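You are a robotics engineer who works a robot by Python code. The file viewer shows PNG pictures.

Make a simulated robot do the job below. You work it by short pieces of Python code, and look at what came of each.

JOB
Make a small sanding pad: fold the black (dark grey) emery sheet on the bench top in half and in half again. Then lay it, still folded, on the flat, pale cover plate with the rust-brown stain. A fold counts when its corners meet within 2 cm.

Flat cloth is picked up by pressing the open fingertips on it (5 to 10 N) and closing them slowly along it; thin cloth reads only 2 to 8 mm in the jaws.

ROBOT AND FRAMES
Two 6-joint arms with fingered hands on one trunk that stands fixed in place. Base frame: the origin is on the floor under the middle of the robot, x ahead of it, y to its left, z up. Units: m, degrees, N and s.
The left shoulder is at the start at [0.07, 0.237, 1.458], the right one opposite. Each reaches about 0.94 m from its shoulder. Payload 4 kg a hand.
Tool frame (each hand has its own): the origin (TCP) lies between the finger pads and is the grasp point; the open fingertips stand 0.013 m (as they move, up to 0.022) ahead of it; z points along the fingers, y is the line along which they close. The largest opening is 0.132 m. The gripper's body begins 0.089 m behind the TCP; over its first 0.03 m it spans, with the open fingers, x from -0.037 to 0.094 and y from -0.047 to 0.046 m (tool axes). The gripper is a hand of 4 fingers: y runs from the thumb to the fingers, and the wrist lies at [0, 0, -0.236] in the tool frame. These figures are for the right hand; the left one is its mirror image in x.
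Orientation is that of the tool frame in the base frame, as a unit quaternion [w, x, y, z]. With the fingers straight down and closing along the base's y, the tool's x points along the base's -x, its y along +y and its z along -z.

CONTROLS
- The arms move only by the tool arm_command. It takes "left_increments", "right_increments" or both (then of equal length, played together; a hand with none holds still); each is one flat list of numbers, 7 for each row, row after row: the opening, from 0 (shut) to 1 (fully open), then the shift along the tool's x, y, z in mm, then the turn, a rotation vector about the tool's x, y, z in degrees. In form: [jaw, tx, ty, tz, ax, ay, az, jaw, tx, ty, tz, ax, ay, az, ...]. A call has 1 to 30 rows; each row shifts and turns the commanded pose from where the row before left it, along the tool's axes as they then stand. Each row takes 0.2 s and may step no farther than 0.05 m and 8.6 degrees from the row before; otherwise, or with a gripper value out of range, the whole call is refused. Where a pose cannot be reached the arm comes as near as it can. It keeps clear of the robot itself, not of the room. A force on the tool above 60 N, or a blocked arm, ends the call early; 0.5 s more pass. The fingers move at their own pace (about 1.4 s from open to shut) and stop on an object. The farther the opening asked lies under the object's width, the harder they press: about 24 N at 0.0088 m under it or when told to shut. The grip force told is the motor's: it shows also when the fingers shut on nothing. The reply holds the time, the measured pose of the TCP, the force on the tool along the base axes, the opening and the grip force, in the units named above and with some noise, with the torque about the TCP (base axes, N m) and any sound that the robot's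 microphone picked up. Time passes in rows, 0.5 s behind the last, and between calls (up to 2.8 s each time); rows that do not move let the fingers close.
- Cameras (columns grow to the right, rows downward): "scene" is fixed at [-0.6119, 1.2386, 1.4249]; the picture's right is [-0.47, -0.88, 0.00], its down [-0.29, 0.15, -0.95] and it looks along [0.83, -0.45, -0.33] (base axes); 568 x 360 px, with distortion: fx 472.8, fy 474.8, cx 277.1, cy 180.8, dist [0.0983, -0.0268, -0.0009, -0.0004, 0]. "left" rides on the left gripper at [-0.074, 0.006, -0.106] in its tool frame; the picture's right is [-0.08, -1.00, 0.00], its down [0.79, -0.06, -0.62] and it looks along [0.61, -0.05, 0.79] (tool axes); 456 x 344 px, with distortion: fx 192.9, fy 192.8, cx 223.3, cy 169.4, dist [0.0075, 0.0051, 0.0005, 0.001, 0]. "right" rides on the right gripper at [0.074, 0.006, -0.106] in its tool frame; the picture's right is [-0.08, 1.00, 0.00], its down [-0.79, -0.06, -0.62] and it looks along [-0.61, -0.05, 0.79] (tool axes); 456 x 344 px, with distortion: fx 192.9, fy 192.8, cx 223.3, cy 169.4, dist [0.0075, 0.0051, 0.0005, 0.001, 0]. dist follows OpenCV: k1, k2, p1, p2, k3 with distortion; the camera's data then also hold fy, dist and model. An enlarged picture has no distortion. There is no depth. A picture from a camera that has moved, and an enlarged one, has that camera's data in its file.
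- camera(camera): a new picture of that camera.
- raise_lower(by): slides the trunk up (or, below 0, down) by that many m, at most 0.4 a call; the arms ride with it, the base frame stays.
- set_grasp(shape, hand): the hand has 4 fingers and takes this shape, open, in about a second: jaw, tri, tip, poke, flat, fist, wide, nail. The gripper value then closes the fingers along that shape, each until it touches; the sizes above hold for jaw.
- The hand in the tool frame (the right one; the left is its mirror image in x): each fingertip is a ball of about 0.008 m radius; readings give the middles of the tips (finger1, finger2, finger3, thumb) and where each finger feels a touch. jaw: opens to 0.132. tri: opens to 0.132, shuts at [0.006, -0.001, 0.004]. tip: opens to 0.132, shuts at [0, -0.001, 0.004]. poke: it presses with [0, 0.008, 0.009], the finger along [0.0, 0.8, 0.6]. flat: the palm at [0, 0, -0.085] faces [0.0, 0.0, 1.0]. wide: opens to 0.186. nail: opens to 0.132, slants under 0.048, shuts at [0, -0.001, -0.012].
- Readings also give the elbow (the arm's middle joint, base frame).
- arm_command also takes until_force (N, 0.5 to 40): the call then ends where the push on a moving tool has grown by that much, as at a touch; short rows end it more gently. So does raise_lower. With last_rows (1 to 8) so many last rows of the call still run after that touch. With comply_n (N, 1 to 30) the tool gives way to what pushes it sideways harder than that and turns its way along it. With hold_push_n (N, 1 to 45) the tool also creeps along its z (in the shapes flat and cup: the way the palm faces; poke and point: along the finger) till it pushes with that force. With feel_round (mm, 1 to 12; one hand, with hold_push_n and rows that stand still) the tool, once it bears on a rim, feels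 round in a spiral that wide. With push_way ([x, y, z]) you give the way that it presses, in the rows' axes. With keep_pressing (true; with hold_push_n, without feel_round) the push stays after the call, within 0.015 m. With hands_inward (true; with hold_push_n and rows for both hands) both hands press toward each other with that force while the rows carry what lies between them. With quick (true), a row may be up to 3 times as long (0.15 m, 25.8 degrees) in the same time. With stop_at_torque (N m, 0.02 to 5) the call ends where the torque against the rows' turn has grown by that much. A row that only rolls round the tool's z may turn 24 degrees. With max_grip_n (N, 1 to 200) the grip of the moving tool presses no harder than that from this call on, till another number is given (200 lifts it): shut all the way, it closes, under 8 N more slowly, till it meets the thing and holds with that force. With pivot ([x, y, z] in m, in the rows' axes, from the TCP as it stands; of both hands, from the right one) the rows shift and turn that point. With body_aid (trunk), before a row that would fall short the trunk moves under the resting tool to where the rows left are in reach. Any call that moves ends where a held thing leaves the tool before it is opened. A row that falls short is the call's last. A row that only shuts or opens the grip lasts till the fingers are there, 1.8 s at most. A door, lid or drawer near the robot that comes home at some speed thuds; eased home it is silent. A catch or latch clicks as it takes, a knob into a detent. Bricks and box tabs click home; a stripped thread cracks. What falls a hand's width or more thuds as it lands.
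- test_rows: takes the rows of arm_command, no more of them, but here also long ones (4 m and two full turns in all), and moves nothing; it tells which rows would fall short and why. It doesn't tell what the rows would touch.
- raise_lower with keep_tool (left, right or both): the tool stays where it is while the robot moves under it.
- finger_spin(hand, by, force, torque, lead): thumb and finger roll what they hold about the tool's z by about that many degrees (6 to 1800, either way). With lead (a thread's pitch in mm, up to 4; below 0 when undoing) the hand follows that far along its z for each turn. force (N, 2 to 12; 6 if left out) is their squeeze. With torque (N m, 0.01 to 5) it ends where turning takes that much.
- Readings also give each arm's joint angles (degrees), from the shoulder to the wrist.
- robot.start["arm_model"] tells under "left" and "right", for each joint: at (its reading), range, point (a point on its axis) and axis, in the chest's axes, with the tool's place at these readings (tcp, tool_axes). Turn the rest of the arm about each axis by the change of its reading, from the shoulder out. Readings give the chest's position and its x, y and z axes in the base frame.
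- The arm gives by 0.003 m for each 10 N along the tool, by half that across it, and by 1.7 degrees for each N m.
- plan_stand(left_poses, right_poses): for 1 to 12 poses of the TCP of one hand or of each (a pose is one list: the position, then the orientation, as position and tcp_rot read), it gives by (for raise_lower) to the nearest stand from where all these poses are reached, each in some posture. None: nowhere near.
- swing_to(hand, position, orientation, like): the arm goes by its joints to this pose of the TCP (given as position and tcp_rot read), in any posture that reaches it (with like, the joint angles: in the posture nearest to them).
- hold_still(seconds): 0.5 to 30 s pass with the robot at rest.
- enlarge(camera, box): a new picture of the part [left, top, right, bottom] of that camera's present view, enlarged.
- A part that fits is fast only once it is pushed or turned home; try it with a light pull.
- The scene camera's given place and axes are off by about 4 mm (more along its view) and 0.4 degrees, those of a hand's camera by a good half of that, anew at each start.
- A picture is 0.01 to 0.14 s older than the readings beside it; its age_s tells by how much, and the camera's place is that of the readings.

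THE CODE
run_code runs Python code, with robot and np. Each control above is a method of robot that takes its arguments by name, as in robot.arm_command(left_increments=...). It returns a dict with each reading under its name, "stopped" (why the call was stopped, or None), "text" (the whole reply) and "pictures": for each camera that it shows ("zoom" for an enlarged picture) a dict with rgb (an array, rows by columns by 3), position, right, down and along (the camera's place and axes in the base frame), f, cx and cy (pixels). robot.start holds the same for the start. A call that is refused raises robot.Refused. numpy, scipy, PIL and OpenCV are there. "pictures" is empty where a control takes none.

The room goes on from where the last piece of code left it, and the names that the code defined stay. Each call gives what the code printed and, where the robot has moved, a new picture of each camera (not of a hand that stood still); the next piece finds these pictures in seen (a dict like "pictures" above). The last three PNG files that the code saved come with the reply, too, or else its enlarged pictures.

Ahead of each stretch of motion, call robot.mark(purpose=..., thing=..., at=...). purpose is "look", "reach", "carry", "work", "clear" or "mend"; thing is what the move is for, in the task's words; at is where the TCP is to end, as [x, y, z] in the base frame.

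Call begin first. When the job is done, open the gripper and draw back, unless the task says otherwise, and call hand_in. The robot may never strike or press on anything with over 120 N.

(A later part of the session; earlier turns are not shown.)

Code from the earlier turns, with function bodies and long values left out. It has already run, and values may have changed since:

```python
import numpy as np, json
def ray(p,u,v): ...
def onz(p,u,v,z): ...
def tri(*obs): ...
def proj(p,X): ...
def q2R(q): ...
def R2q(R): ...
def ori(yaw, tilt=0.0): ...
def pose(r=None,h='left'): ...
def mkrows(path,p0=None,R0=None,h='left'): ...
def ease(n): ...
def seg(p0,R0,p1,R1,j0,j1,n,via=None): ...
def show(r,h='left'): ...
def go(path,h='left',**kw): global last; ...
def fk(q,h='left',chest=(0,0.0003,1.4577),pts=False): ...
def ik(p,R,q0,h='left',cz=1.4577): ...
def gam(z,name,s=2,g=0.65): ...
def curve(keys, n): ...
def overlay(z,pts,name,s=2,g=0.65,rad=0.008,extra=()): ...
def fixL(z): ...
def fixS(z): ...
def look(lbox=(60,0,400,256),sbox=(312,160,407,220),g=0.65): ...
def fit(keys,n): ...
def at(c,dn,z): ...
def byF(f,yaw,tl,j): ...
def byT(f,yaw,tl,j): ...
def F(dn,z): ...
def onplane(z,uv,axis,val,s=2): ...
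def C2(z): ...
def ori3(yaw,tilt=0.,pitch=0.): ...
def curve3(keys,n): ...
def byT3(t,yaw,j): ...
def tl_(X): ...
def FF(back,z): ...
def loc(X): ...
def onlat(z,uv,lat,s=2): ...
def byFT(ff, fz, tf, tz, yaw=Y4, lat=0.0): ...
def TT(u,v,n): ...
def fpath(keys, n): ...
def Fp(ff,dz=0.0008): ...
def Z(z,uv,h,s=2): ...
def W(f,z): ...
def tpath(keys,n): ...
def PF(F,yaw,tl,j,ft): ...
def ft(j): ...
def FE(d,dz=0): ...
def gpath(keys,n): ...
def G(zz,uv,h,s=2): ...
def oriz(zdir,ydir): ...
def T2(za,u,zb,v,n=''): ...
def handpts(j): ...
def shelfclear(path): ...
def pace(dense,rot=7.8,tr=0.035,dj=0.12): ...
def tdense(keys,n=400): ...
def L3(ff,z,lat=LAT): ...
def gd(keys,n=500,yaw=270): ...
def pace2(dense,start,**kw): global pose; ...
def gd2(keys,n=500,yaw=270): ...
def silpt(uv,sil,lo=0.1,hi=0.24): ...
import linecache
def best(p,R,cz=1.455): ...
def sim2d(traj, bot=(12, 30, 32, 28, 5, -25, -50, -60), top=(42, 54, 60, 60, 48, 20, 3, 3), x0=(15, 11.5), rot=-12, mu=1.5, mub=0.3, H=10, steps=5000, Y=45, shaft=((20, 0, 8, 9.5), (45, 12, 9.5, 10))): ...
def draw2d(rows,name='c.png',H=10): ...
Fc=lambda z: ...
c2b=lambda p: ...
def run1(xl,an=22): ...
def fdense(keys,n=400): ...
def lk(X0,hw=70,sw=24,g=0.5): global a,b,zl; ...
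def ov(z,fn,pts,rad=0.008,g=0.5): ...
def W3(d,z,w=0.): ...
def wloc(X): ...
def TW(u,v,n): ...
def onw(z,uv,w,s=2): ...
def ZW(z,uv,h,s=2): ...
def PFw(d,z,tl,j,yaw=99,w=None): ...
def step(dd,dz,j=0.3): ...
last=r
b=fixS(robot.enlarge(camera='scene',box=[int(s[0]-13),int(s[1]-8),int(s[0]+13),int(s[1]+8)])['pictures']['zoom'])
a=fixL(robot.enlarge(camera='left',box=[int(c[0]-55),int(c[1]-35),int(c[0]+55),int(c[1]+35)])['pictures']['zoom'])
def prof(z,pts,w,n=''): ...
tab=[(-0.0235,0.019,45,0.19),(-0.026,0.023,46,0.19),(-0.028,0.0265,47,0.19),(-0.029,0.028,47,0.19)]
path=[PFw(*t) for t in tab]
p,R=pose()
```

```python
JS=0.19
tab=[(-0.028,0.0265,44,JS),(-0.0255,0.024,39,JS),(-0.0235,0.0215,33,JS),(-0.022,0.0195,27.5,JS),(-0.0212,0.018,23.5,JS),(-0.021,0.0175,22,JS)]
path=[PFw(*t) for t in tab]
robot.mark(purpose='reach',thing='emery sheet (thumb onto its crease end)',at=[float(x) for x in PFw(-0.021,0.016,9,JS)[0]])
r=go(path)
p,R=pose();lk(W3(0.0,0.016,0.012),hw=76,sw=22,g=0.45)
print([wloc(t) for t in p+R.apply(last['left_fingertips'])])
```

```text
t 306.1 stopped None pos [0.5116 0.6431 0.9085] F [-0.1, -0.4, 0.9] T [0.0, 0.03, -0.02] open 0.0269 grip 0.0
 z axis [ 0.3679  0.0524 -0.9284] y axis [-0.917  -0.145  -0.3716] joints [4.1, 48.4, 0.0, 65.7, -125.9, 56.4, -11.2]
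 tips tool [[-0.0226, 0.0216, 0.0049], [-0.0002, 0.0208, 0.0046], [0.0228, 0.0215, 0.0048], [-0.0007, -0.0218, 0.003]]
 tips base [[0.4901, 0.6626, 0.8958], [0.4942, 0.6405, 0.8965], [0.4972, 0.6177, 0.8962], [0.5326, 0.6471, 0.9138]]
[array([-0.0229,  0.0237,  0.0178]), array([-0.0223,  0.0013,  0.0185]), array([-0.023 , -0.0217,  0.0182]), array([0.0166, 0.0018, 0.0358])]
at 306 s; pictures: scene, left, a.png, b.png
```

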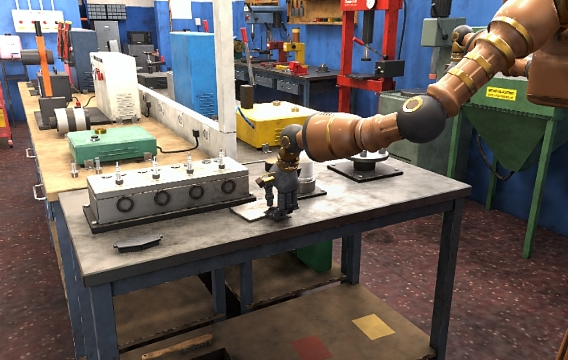

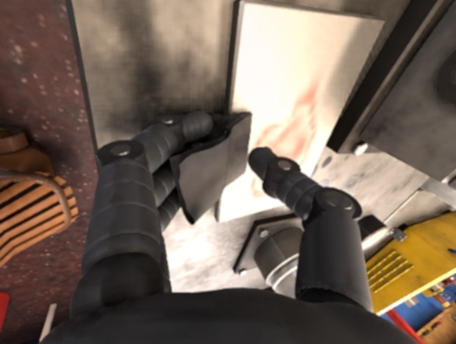

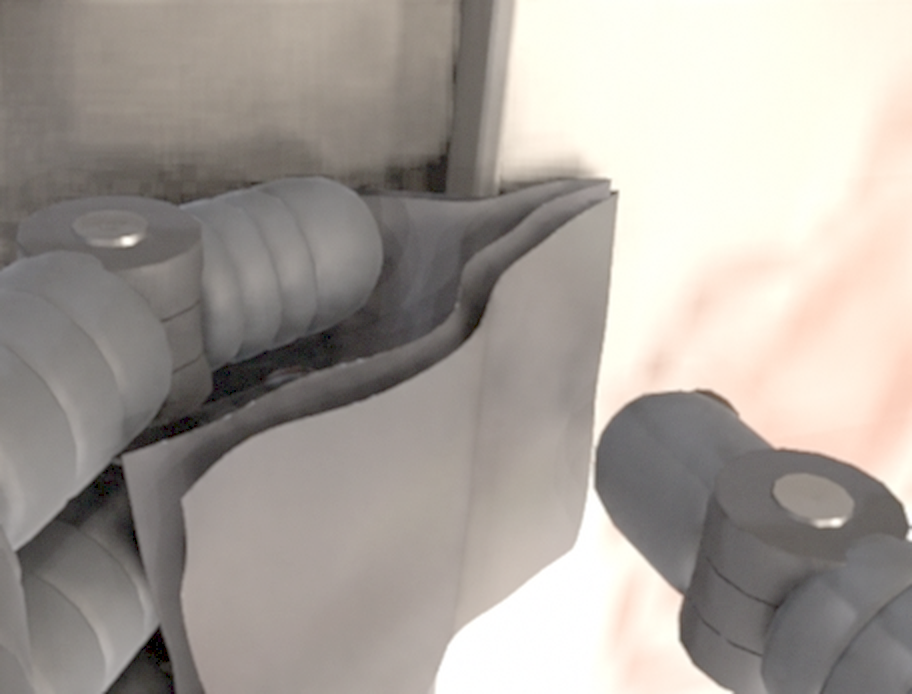

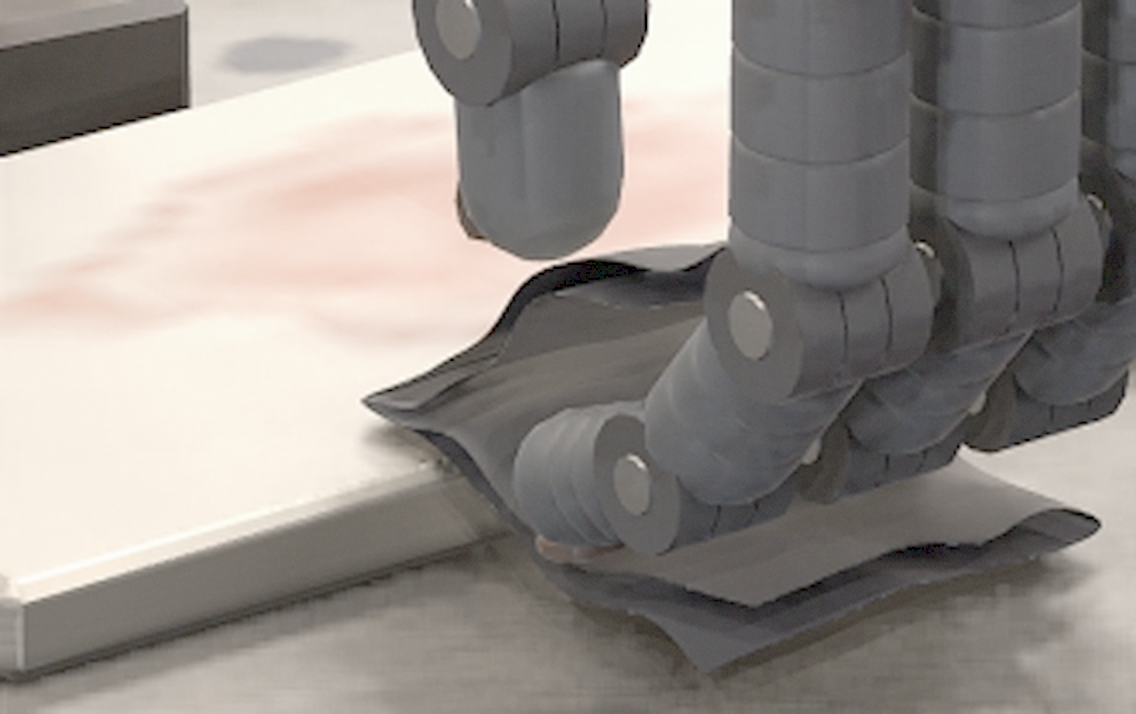

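```python
C1=TW((616,193),(361,401),'crease open');print('crease spine',[onw(a,(575,545),w) for w in (-0.026,-0.029)],[ZW(a,(575,545),h) for h in (0.012,0.015)],'mid',ZW(a,(597,390),0.014))
print('spine tip',[onw(b,(1100,525),w) for w in (-0.026,-0.029)],'BO tip',onw(b,(706,672),0.026),'BI tip',onw(b,(755,606),0.026))
print('wall',ZW(b,(25,675),0),ZW(b,(500,535),0))
```

```text
crease open [0.02   0.0288 0.013 ] err 0.0008
crease spine [array([ 0.0236, -0.026 ,  0.0122]), array([ 0.0257, -0.029 ,  0.009 ])] [array([ 0.0237, -0.0262,  0.012 ]), array([ 0.0217, -0.0233,  0.015 ])] mid [0.0213 0.0019 0.014 ]
spine tip [array([-0.044 , -0.026 ,  0.0056]), array([-0.0403, -0.029 ,  0.0035])] BO tip [-0.0398  0.026   0.0001] BI tip [-0.0487  0.026   0.0112]
wall [0.0049 0.0859 0.    ] [0.0046 0.0216 0.    ]
at 306 s; pictures: none, as the robot has not moved
```

```python
def PTw(d,z,tl,j,yaw=99,w=0.0018): return (byT(W3(d,z,w),yaw,tl,j),ori(yaw,tl),j)
p,R=pose();print(wloc(p+R.apply([0,-JS*0.066-0.0095,0.0035])))
tab=[(0.0166,0.0335,19,JS),(0.0165,0.030,14.5,JS),(0.0163,0.027,10.5,JS),(0.016,0.0248,8,JS),(0.016,0.0232,6.5,JS),(0.016,0.0222,5.5,JS),(0.016,0.0222,5.5,JS),(0.016,0.0222,5.5,JS)]
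path=[PTw(*t) for t in tab]
r=go(path)
p,R=pose();lk(W3(-0.004,0.016,0.012),hw=76,sw=22,g=0.45)
print([wloc(t) for t in p+R.apply(last['left_fingertips'])])
```

```text
[0.017  0.0011 0.0354]
t 307.9 stopped None pos [0.5114 0.646  0.9029] F [0.8, 0.8, 1.9] T [0.01, -0.04, -0.02] open 0.0256 grip 2.8
 z axis [ 0.1005  0.0192 -0.9948] y axis [-0.9827 -0.1543 -0.1023] joints [21.5, 42.2, 0.0, 50.0, -139.0, 74.9, -17.4]
 tips tool [[-0.0224, 0.0194, 0.0056], [-0.0002, 0.0208, 0.0046], [0.0228, 0.0215, 0.0048], [-0.0007, -0.0218, 0.003]]
 tips base [[0.4894, 0.6652, 0.8954], [0.4914, 0.6431, 0.8962], [0.4943, 0.6203, 0.8959], [0.533, 0.6501, 0.9021]]
  left_mean force [0.05, 0.57, 2.02]
  left_touch [None, None, None, [0.0012, -0.0239, 0.0139]]
  right_mean force [0.18, 0.16, 0.01]
[array([-0.0232,  0.0265,  0.0174]), array([-0.0247,  0.0043,  0.0182]), array([-0.0254, -0.0187,  0.0179]), array([0.0175, 0.0047, 0.0241])]
at 308 s; pictures: scene, left, a.png, b.png
```

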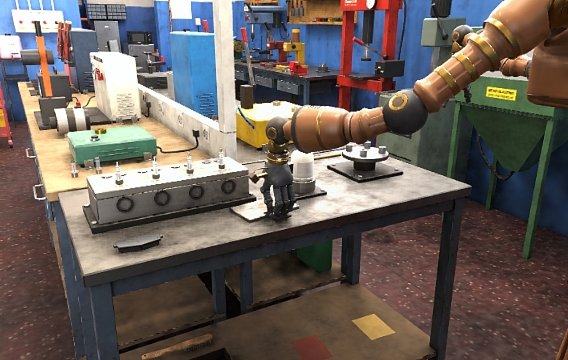

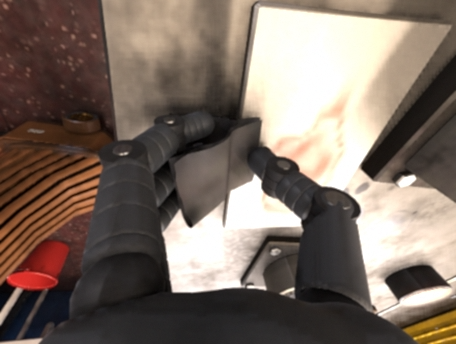

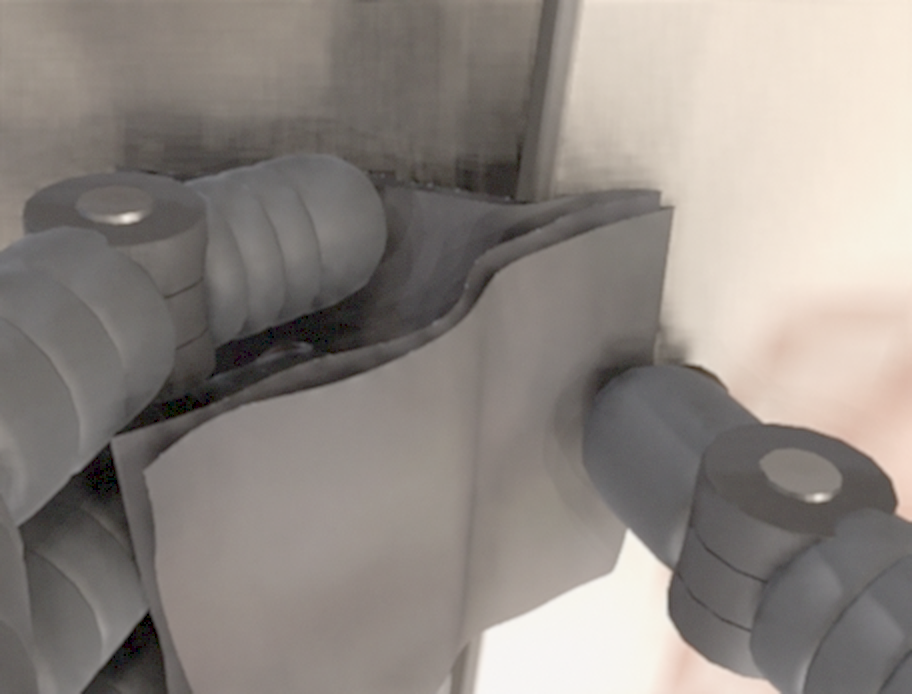

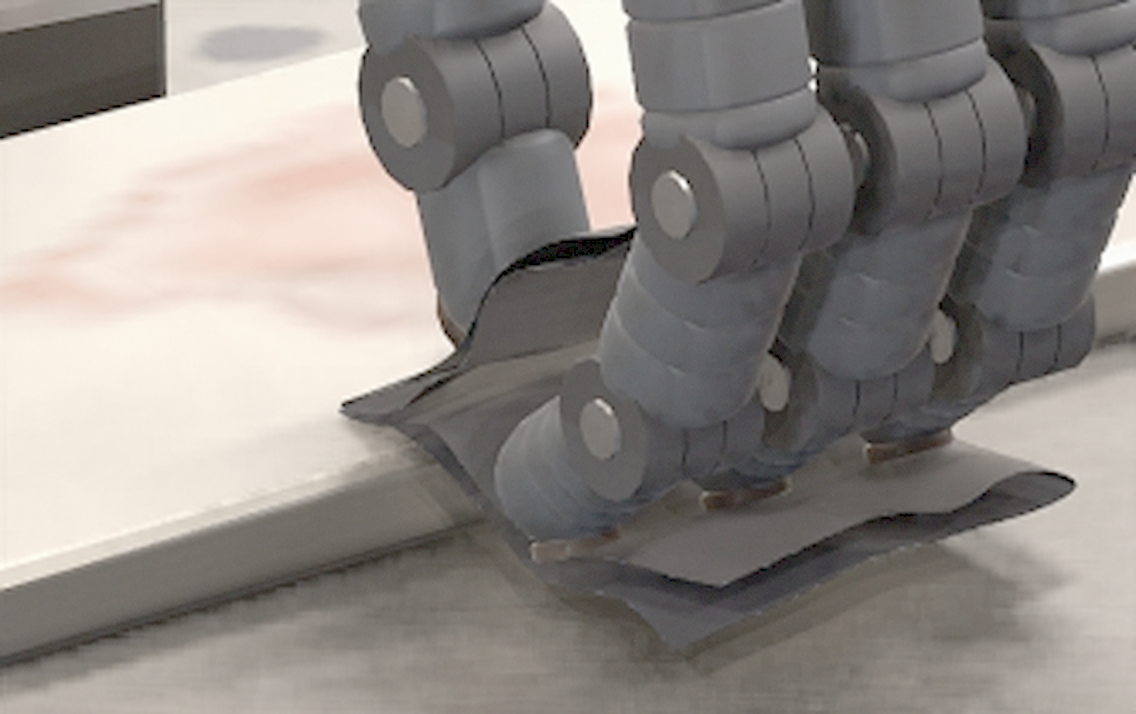

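```python
p,R=pose();T0=wloc(p+R.apply([0,-JS*0.066-0.0095,0.0035]));print(T0)
n=15;us=np.clip(ease(n),0,1);us=0.5*us+0.5*np.arange(1,n+1)/n
path=[]
for u in us:
    j=JS+0.5*u;D=0.0177+0.132*j
    tl=np.degrees(np.arcsin((0.0047-0.001*u)/D))-0.3*u
    path.append(PTw(T0[0]+0.066*u,T0[2],tl,j,w=T0[1]-0.004*u))
for e in path[::3]+[path[-1]]: print(wloc(e[0]+e[1].apply([0,e[2]*0.066+0.0082,0.005])),wloc(e[0]+e[1].apply([0,-e[2]*0.066-0.0095,0.0035])),round(e[2],3))
print(robot.test_rows(left_increments=mkrows(path))['text'])
```

```text
[0.0178 0.004  0.0237]
[-0.0246  0.0038  0.0176] [0.0213 0.0038 0.0237] 0.217
[-0.0247  0.003   0.0178] [0.0339 0.003  0.0237] 0.312
[-0.0248  0.0021  0.0181] [0.0483 0.0021 0.0237] 0.421
[-0.0248  0.0013  0.0185] [0.063  0.0013 0.0237] 0.533
[-0.0249  0.0004  0.0189] [0.0764 0.0004 0.0237] 0.634
[-0.0249 -0.      0.0191] [ 0.0838 -0.      0.0237] 0.69
every row is in reach
left fingertips at the last pose, as now bent (base frame): [[0.522, 0.667, 0.897], [0.525, 0.644, 0.897], [0.528, 0.621, 0.897], [0.565, 0.651, 0.9]]
at 308 s; pictures: scene
```

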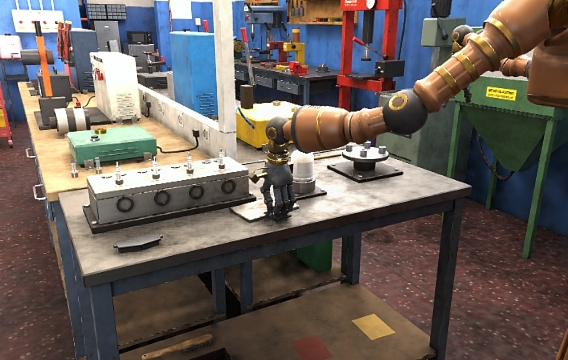

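```python
robot.mark(purpose='carry',thing='emery sheet (folded pad onto the cover plate)',at=[float(x) for x in path[-1][0]])
r=go(path,hold_push_n=4)
p,R=pose();lk(W3(0.045,0.016,0.008),hw=90,sw=28,g=0.5)
print([wloc(t) for t in p+R.apply(last['left_fingertips'])])
```

```text
t 311.5 stopped None pos [0.544  0.6472 0.9011] F [-0.2, -0.8, 2.7] T [0.01, -0.15, -0.03] open 0.0907 grip 0.2
 z axis [ 0.0338  0.0026 -0.9994] y axis [-0.9873 -0.155  -0.0338] joints [40.4, 37.0, 0.0, 25.5, -150.4, 72.7, -25.8]
 tips tool [[-0.0229, 0.0525, 0.0054], [-0.0004, 0.053, 0.0052], [0.0235, 0.0531, 0.0045], [0.0001, -0.0584, 0.0033]]
 tips base [[0.4888, 0.6617, 0.8939], [0.4918, 0.6394, 0.8941], [0.4954, 0.6158, 0.8949], [0.6018, 0.6562, 0.8998]]
  left_touch [None, None, None, [-0.0011, -0.0636, 0.0122]]
[array([-0.0243,  0.0231,  0.0159]), array([-0.0249,  0.0006,  0.0161]), array([-0.025 , -0.0233,  0.0169]), array([ 0.0864, -0.0001,  0.0218])]
at 312 s; pictures: scene, left, a.png, b.png
```

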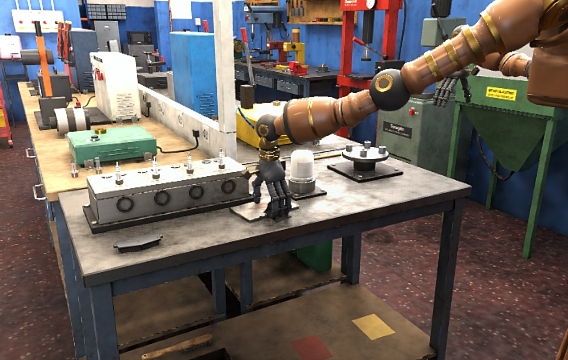

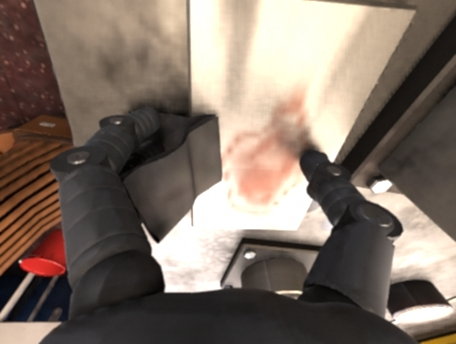

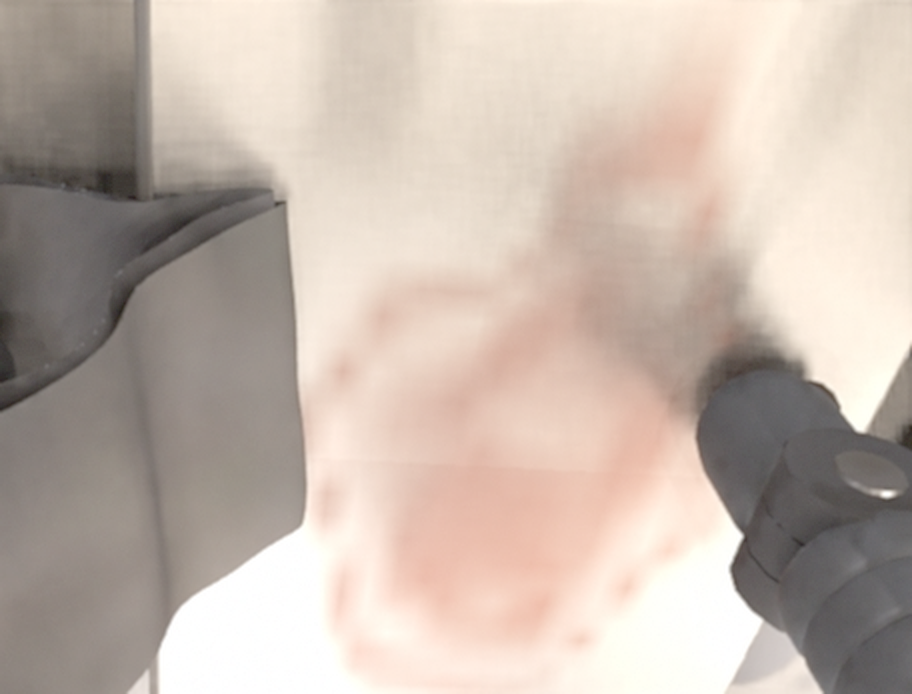

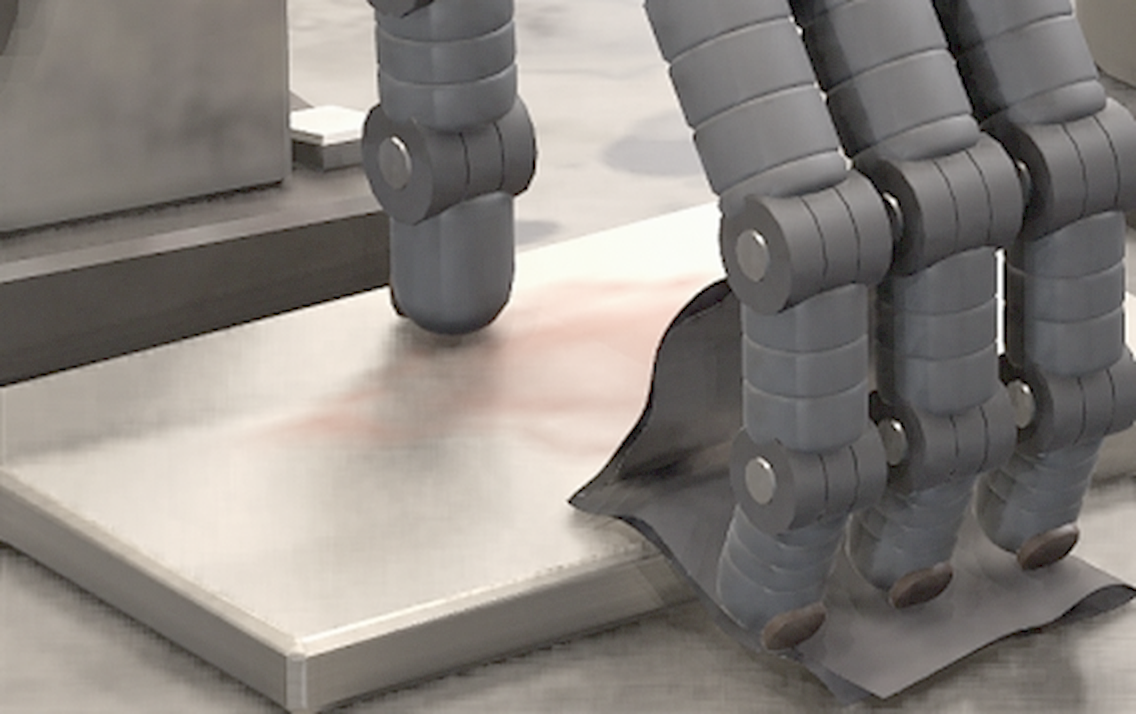

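```python
TW((286,201),(568,502),'crease open');print('crease spine',ZW(a,(305,523),0.012))
print('wall',ZW(a,(138,10),0.009),ZW(a,(140,180),0.009),ZW(a,(152,680),0.009),ZW(b,(297,712),0),ZW(b,(690,600),0))
zl=fixL(robot.camera(camera='left')['pictures']['left'])
print('plate corners (hand cam)',[wloc(onz(zl,u,v,0.8885)) for u,v in ((417,9),(298,230),(193,225))])
q=np.array(last['left_joint angles'])
for c_ in (1.455,1.42,1.39,1.36):
    for nm,e in (('pin',PTw(0.080,0.024,-3.5,0.146,w=0)),('out',PTw(0.080,0.024,-3,0.6,w=0)),('hover',PTw(0.075,0.042,20,0.146,w=0))):
        qq,er=ik(e[0],e[1],q,cz=c_);print(c_,nm,qq.round(0),round(er,1))
```

```text
crease open [0.021  0.0275 0.0126] err 0.0012
crease spine [ 0.0268 -0.0274  0.012 ]
wall [0.0026 0.0464 0.009 ] [0.0022 0.0264 0.009 ] [ 0.0013 -0.0704  0.009 ] [0.0057 0.0872 0.    ] [0.0043 0.0191 0.    ]
plate corners (hand cam) [array([0.1118, 0.0844, 0.0105]), array([ 0.1127, -0.0952,  0.0105]), array([ 0.0024, -0.0898,  0.0105])]
1.455 pin [  52.   34.    0.   10. -160.   66.  -27.] 22.0
1.455 out [  51.   36.    0.   10. -159.   70.  -28.] 5.9
1.455 hover [  23.   41.    0.   49. -135.   61.  -19.] 0.0
1.42 pin [  55.   35.    0.   10. -162.   72.  -27.] 12.9
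1.42 out [  46.   37.    0.   24. -156.   80.  -25.] 0.0
1.42 hover [  20.   44.    0.   56. -134.   66.  -15.] 0.0
1.39 pin [  58.   36.    0.   10. -163.   76.  -28.] 6.1
1.39 out [  42.   39.    0.   35. -153.   87.  -22.] 0.0
1.39 hover [  19.   47.    0.   61. -132.   69.  -13.] 0.0
1.36 pin [  60.   37.    0.   12. -164.   81.  -28.] 0.1
1.36 out [  40.   41.    0.   42. -151.   93.  -20.] 0.0
1.36 hover [  19.   49.    0.   65. -131.   72.  -10.] 0.0
at 312 s; pictures: none, as the robot has not moved
```

```python
for c_ in (1.34,1.31,1.28,1.25):
    for nm,e in (('pin',PTw(0.077,0.024,-3,0.146,w=-0.004)),('out',PTw(0.077,0.024,-3,0.6,w=-0.004)),('up',PTw(0.06,0.09,6,0.6,w=-0.004))):
        qq,er=ik(e[0],e[1],q,cz=c_);print(c_,nm,qq.round(0),round(er,1))
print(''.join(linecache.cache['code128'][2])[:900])
```

```text
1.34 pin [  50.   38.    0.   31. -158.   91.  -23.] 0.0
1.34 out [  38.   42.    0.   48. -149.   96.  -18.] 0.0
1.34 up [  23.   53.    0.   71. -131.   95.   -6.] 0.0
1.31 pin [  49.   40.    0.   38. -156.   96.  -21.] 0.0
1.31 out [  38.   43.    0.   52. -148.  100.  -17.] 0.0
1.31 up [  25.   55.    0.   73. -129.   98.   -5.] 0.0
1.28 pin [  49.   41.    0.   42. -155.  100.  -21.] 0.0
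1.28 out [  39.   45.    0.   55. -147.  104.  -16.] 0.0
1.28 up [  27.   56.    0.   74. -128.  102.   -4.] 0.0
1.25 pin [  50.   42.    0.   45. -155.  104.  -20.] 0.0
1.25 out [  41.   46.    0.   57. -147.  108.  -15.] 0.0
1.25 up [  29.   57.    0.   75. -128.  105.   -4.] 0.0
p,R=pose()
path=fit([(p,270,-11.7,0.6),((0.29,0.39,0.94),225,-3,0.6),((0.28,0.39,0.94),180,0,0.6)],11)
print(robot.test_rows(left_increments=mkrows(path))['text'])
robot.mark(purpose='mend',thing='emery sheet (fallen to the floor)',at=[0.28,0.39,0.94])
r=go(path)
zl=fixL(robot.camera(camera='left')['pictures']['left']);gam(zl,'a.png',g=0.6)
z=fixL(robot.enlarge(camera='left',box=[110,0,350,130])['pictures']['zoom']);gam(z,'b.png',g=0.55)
at 312 s; pictures: none, as the robot has not moved
```

```python
p,R=pose();F0=wloc(p+R.apply([0,0.69*0.066+0.0082,0.005]));print(F0)
tab=[(-0.025,0.018,6,0.69),(-0.025,0.021,11,0.67),(-0.0235,0.025,15,0.635),(-0.020,0.0285,18,0.595),(-0.015,0.0305,20,0.555),(-0.009,0.031,21.5,0.515),(-0.003,0.031,22.5,0.475),(0.003,0.031,23,0.435),(0.009,0.031,23.5,0.395),(0.015,0.031,24,0.355),(0.021,0.031,24,0.315),(0.0265,0.031,24,0.275),(0.0315,0.031,24,0.235),(0.036,0.0308,24,0.2),(0.039,0.0305,24,0.17),(0.0405,0.030,24,0.145),(0.041,0.030,24,0.145)]
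path=[PFw(*t,w=0.0005-0.003*i/16) for i,t in enumerate(tab)]
print(robot.test_rows(left_increments=mkrows(path))['text'][:80])
robot.mark(purpose='carry',thing='emery sheet (folded pad onto the cover plate)',at=[float(x) for x in path[-1][0]])
r=go(path,max_grip_n=3)
r=robot.raise_lower(by=-0.13,keep_tool='both');last=r;show(r);print(r['chest position'],r['right_position'])
p,R=pose();lk(W3(0.057,0.024,0.010),hw=76,sw=22,g=0.45)
print([wloc(t) for t in p+R.apply(last['left_fingertips'])])
```

```text
[-0.0256  0.0002  0.0163]
every row is in reach
left fingertips at the last pose, as now bent (base frame)
t 315.6 stopped None pos [0.571  0.6481 0.9191] F [-0.3, 0.7, -0.7] T [0.01, 0.02, -0.01] open 0.0189 grip 0.1
 z axis [ 0.3956  0.0696 -0.9158] y axis [-0.904  -0.1467 -0.4016] joints [17.5, 42.8, 0.0, 54.8, -132.7, 57.9, -16.3]
 tips tool [[-0.0227, 0.0168, 0.0051], [0.0004, 0.0172, 0.0056], [0.0228, 0.0175, 0.0045], [-0.0005, -0.0182, 0.0025]]
 tips base [[0.5541, 0.6684, 0.9078], [0.5577, 0.6456, 0.9071], [0.5607, 0.6233, 0.9078], [0.5884, 0.6514, 0.9241]]
t 316.8 stopped None pos [0.5711 0.6481 0.9193] F [0.2, 0.0, 0.4] T [0.01, 0.01, -0.01] open 0.0202 grip 0.1
 z axis [ 0.3969  0.0714 -0.9151] y axis [-0.9031 -0.1478 -0.4032] joints [15.9, 45.3, 0.0, 60.1, -131.7, 61.0, -13.1]
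 tips tool [[-0.0229, 0.0176, 0.0047], [0.0004, 0.0172, 0.0056], [0.0228, 0.0175, 0.0045], [-0.0003, -0.0199, 0.0031]]
 tips base [[0.5533, 0.6684, 0.908], [0.5579, 0.6456, 0.9072], [0.5608, 0.6233, 0.908], [0.5903, 0.6516, 0.9245]]
[-0.0004, -0.0005, 1.4267] [0.6985, -0.2381, 1.1124]
[array([0.0404, 0.0196, 0.03  ]), array([ 0.0413, -0.0037,  0.0292]), array([ 0.0408, -0.0261,  0.03  ]), array([ 0.0743, -0.0028,  0.0465])]
at 317 s; pictures: scene, left, a.png, b.png
```

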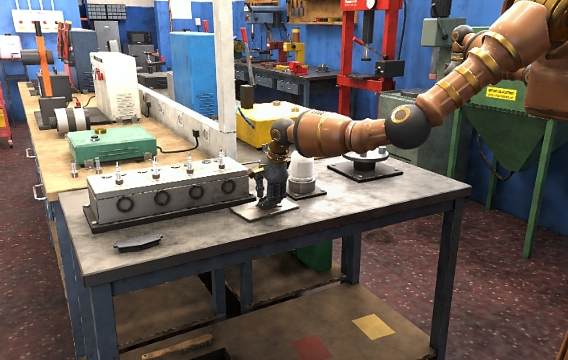

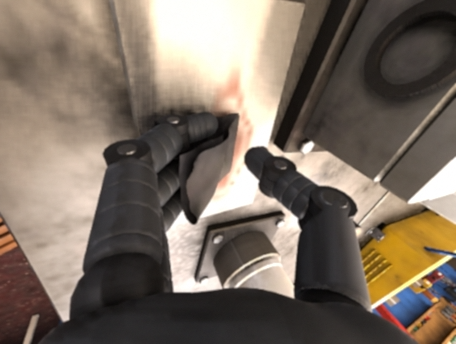

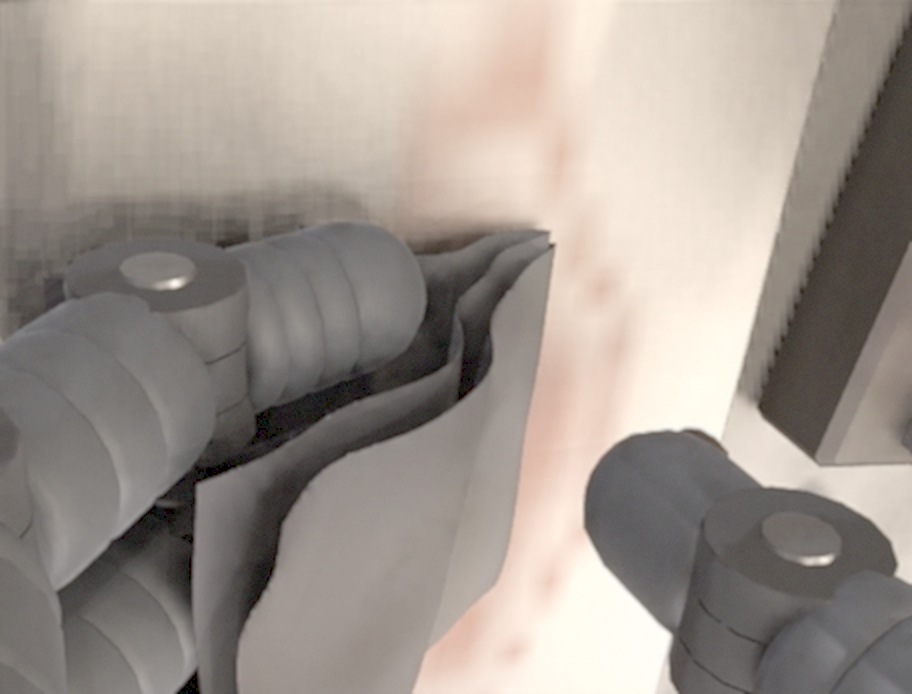

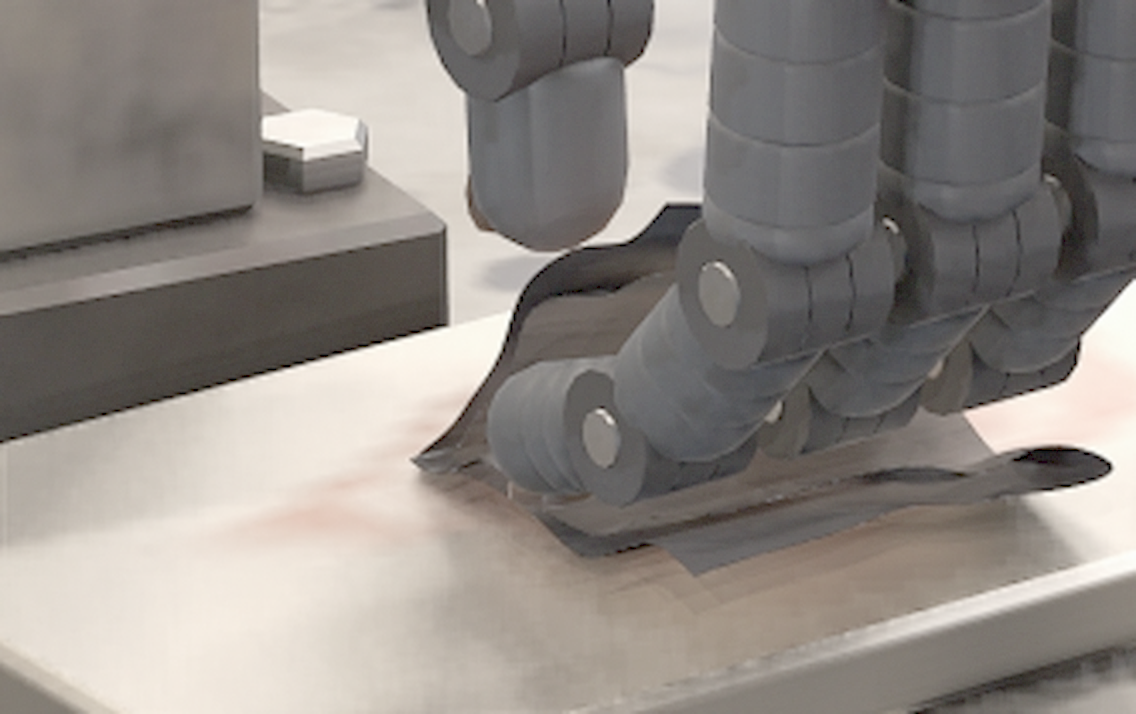

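```python
print(r['text'][-420:]);print(r['right_joint angles'])
TW((553,244),(410,460),'crease open');print('crease spine',ZW(a,(497,583),0.012),'mid',ZW(a,(525,420),0.012))
print('spine tip',[onw(b,(1112,465),w) for w in (-0.028,-0.031)],'BO tip',onw(b,(694,576),0.024))
prof(b,[(410,460),(470,480),(520,505),(550,530),(582,557),(655,545),(694,576)],0.024,'BO')
zr=robot.camera(camera='right')['pictures']['right'];gam(zr,'c.png',g=0.8)
```

```text
.0048], [0.0005, 0.0735, 0.0053], [-0.0229, 0.0744, 0.0051], [-0.0003, -0.075, 0.0041]]
right_joint angles: [52.9, 0.1, 0.0, 61.5, 0.0, -114.5, -90.0]
right_elbow: [0.3747, -0.2384, 1.235]
right hand out of reach, approached as far as the arm can: row 1
trunk travel left (down, up): [-0.908, 0.032]
chest position: [-0.0004, -0.0005, 1.4267]
chest axes: [[1.0, -0.0003, -0.0001], [0.0003, 1.0, 0.0], [0.0001, 0.0, 1.0]]
[52.9, 0.1, 0.0, 61.5, 0.0, -114.5, -90.0]
crease open [0.0759 0.0179 0.0117] err 0.0018
crease spine [ 0.073  -0.0373  0.012 ] mid [ 0.0741 -0.0088  0.012 ]
spine tip [array([ 0.003 , -0.028 ,  0.0233]), array([ 0.0068, -0.031 ,  0.0213])] BO tip [0.0132 0.024  0.0191]
BO [[70.0, 15.0], [58.0, 16.0], [48.0, 17.0], [42.0, 15.0], [35.0, 14.0], [21.0, 20.0], [13.0, 19.0]] len [12. 22. 29. 35. 51. 59.] ang [  7.   1. -11. -11.  23. -10.]
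at 317 s; pictures: c.png
```

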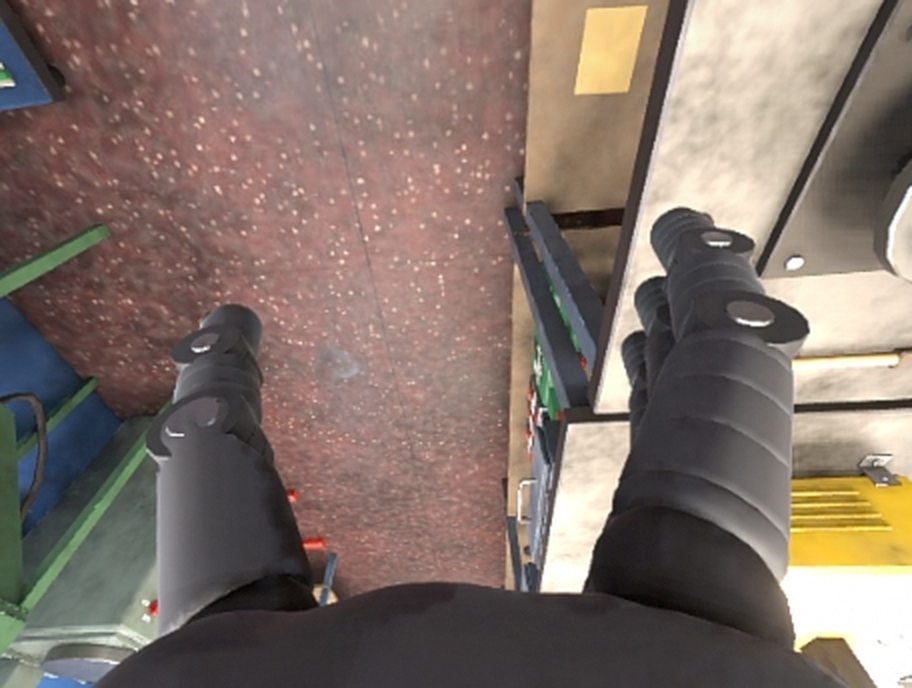

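```python
JC=0.145
tab=[(0.044,0.030,23.5,JC),(0.050,0.030,23,JC),(0.056,0.0302,22.5,JC),(0.060,0.0305,22,JC),(0.062,0.0305,22,JC)]
path=[PFw(*t,w=-0.003+0.001*i) for i,t in enumerate(tab)]
print(robot.test_rows(left_increments=mkrows(path))['text'][:80])
robot.mark(purpose='carry',thing='emery sheet (folded pad onto the cover plate)',at=[float(x) for x in path[-1][0]])
r=go(path)
p,R=pose();lk(W3(0.066,0.026,0.010),hw=76,sw=22,g=0.45)
print([wloc(t) for t in p+R.apply(last['left_fingertips'])])
```

```text
every row is in reach
left fingertips at the last pose, as now bent (base frame)
t 318.3 stopped None pos [0.5924 0.6562 0.9186] F [0.4, 0.6, -0.8] T [0.01, -0.01, -0.01] open 0.0202 grip 0.1
 z axis [ 0.3705  0.0495 -0.9275] y axis [-0.9163 -0.144  -0.3737] joints [24.9, 42.5, 0.0, 50.0, -134.5, 63.1, -19.2]
 tips tool [[-0.0229, 0.0176, 0.0047], [0.0004, 0.0172, 0.0056], [0.0228, 0.0175, 0.0045], [-0.0003, -0.0199, 0.0031]]
 tips base [[0.5745, 0.6765, 0.9075], [0.5788, 0.6536, 0.907], [0.5815, 0.6314, 0.9081], [0.6117, 0.6595, 0.9232]]
[array([0.0627, 0.0243, 0.0295]), array([0.0633, 0.001 , 0.029 ]), array([ 0.0625, -0.0214,  0.0301]), array([0.0967, 0.0017, 0.0452])]
at 318 s; pictures: scene, left, a.png, b.png
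```

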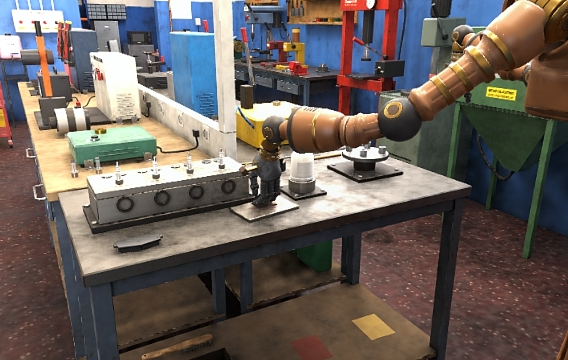

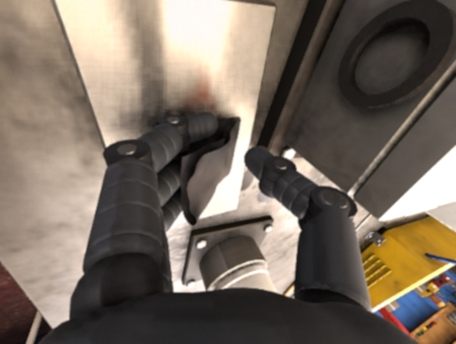

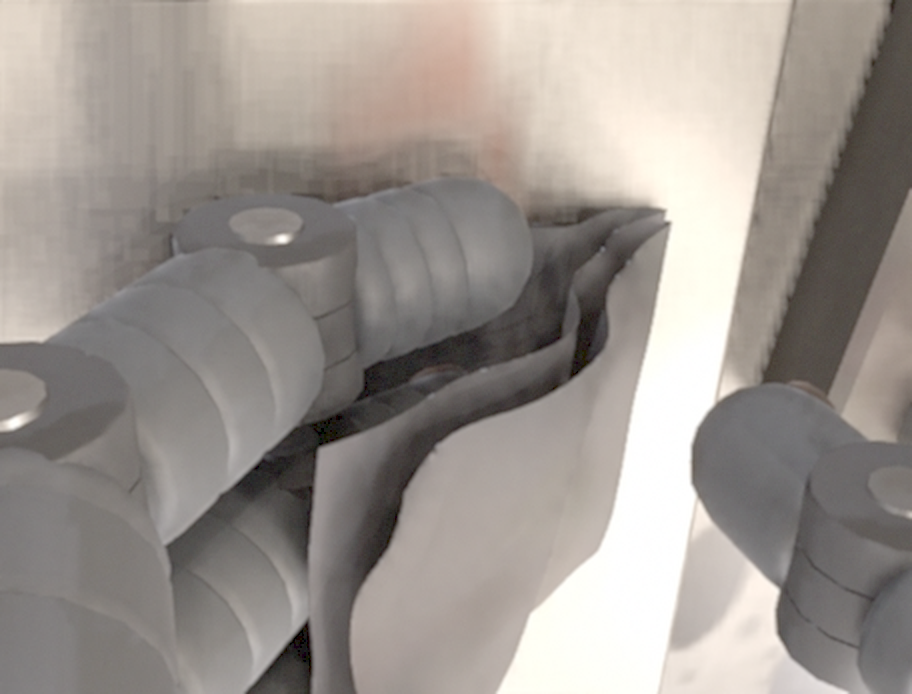

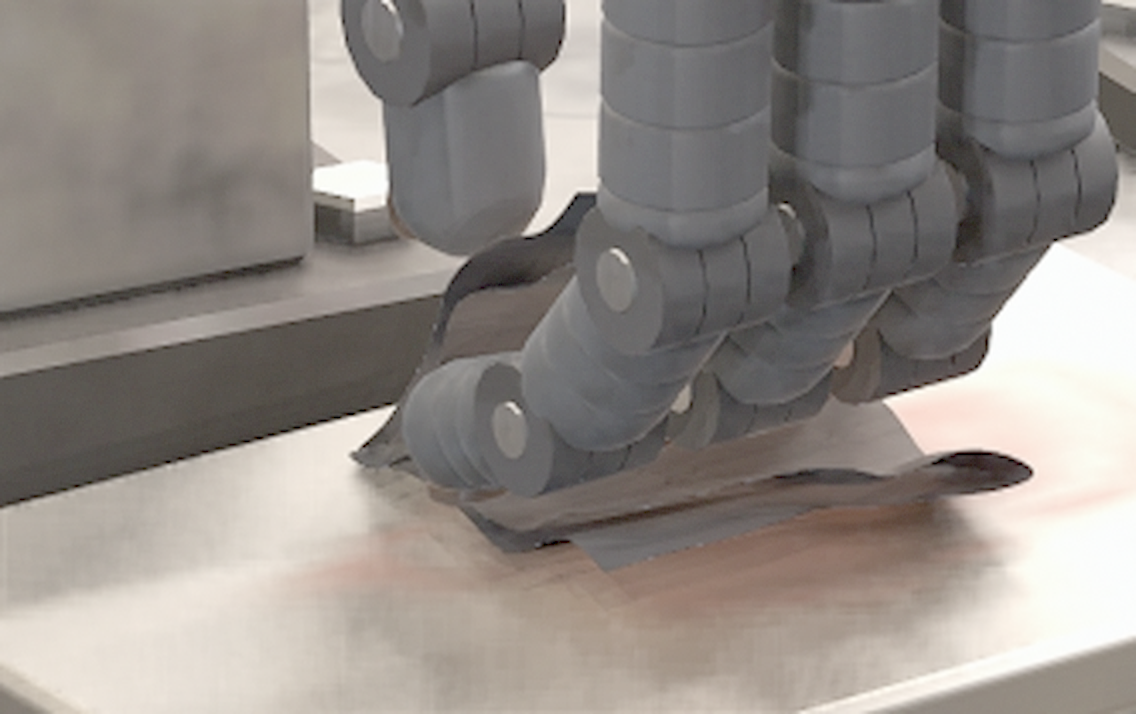

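```python
TW((669,223),(350,457),'crease open')
keys=[(W3(0.0625,0.0302,0.001),99,22,JC),(W3(0.054,0.0345,0.001),99,17,0.21),(W3(0.043,0.042,0.001),99,12,0.29),(W3(0.034,0.049,0.001),99,9,0.35)]
path=pace(fdense(keys),tr=0.0045,rot=3,dj=0.04)
print(len(path),robot.test_rows(left_increments=mkrows(path))['text'][:80])
robot.mark(purpose='clear',thing='emery sheet (fingers out of the folded pad)',at=[float(x) for x in path[-1][0]])
r=go(path)
p,R=pose();lk(W3(0.056,0.028,0.010),hw=80,sw=24,g=0.45)
print([wloc(t) for t in p+R.apply(last['left_fingertips'])])
```

```text
crease open [0.1001 0.0171 0.0109] err 0.002
7 every row is in reach
left fingertips at the last pose, as now bent (base frame)
t 320.1 stopped None pos [0.5786 0.6549 0.937 ] F [0.3, 0.2, 0.0] T [-0.01, 0.0, -0.01] open 0.045 grip 0.0
 z axis [ 0.1505  0.0289 -0.9882] y axis [-0.976  -0.1548 -0.1532] joints [35.7, 40.3, 0.0, 41.9, -145.5, 77.5, -20.2]
 tips tool [[-0.0233, 0.0312, 0.0042], [0.0007, 0.031, 0.0051], [0.0238, 0.0312, 0.0053], [0.0001, -0.0325, 0.0039]]
 tips base [[0.5451, 0.6732, 0.9282], [0.5492, 0.6496, 0.9272], [0.5527, 0.6267, 0.9269], [0.6109, 0.6599, 0.9381]]
[array([0.0331, 0.0256, 0.0502]), array([0.0334, 0.0016, 0.0492]), array([ 0.0333, -0.0215,  0.0489]), array([0.096 , 0.0022, 0.0601])]
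at 320 s; pictures: scene, left, a.png, b.png
```

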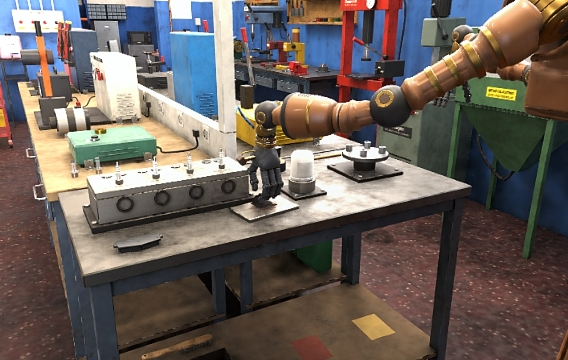

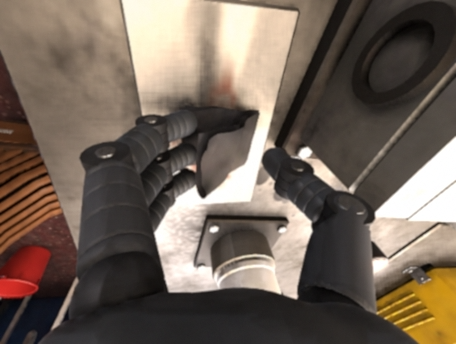

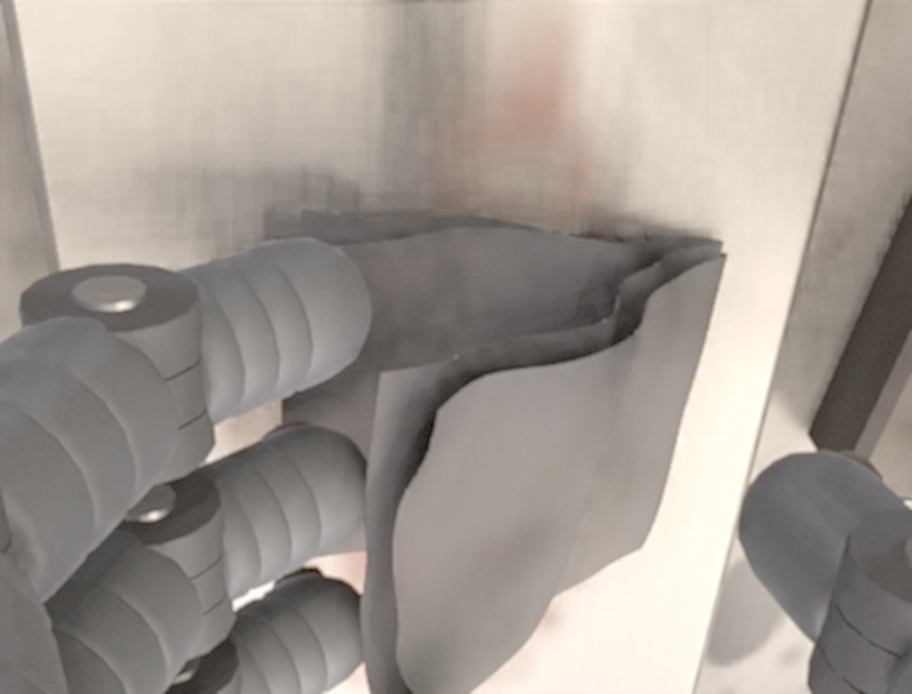

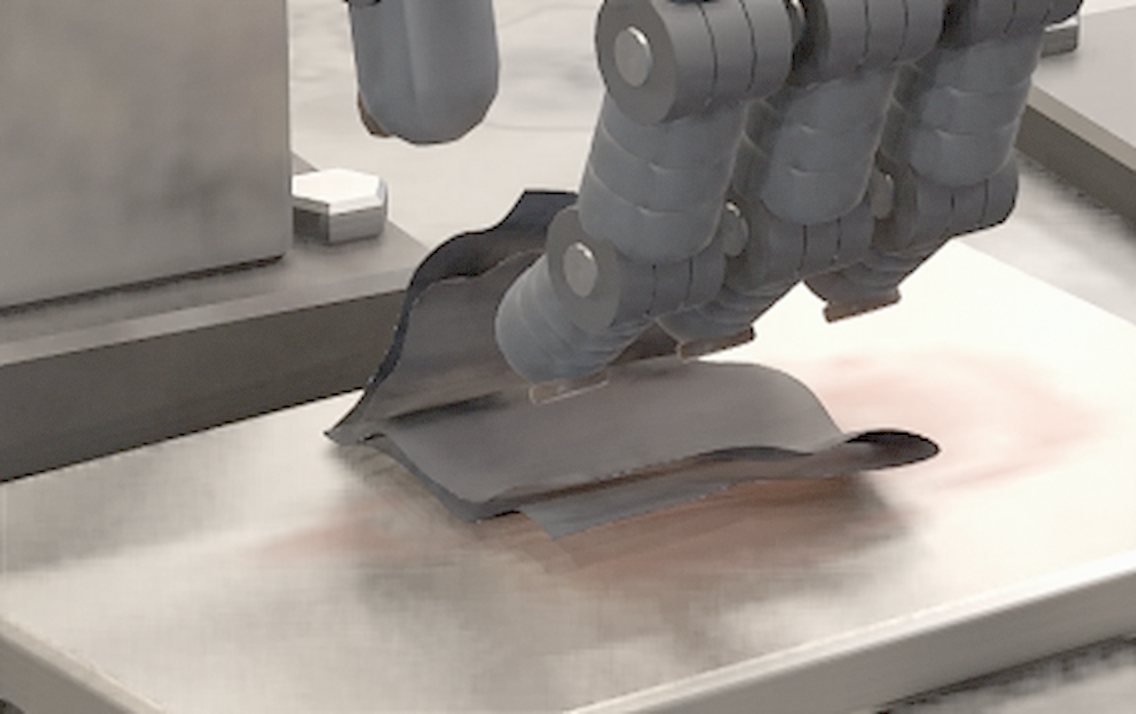

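```python
keys=[(W3(0.0335,0.0495,0.0015),99,9,0.35),(W3(0.027,0.057,0.0015),99,9,0.39),(W3(0.017,0.068,0.0015),99,10,0.45),(W3(0.002,0.085,0.0015),99,13,0.55)]
path=pace(fdense(keys),tr=0.008,rot=3,dj=0.05)
robot.mark(purpose='clear',thing='emery sheet (fingers out of the folded pad)',at=[float(x) for x in path[-1][0]])
r=go(path)
p,R=pose();lk(W3(0.062,0.018,0.004),hw=52,sw=20,g=0.5)
print([wloc(t) for t in p+R.apply(last['left_fingertips'])])
```

```text
t 322.0 stopped None pos [0.561  0.6507 0.9777] F [-0.2, 0.9, 0.0] T [-0.03, 0.01, 0.0] open 0.0713 grip 0.1
 z axis [ 0.2212  0.038  -0.9745] y axis [-0.9633 -0.1475 -0.2244] joints [23.3, 47.3, 0.0, 61.4, -135.1, 80.0, -12.0]
 tips tool [[-0.0232, 0.0442, 0.0053], [0.0001, 0.0444, 0.0053], [0.0235, 0.0447, 0.0049], [0.0007, -0.0452, 0.0034]]
 tips base [[0.5161, 0.6673, 0.9627], [0.5194, 0.6443, 0.9626], [0.5226, 0.6211, 0.9628], [0.6054, 0.6568, 0.9845]]
[array([0.0035, 0.0244, 0.0847]), array([0.0032, 0.0011, 0.0846]), array([ 0.0027, -0.0223,  0.0848]), array([0.0901, 0.    , 0.1065])]
at 322 s; pictures: scene, left, a.png, b.png
```

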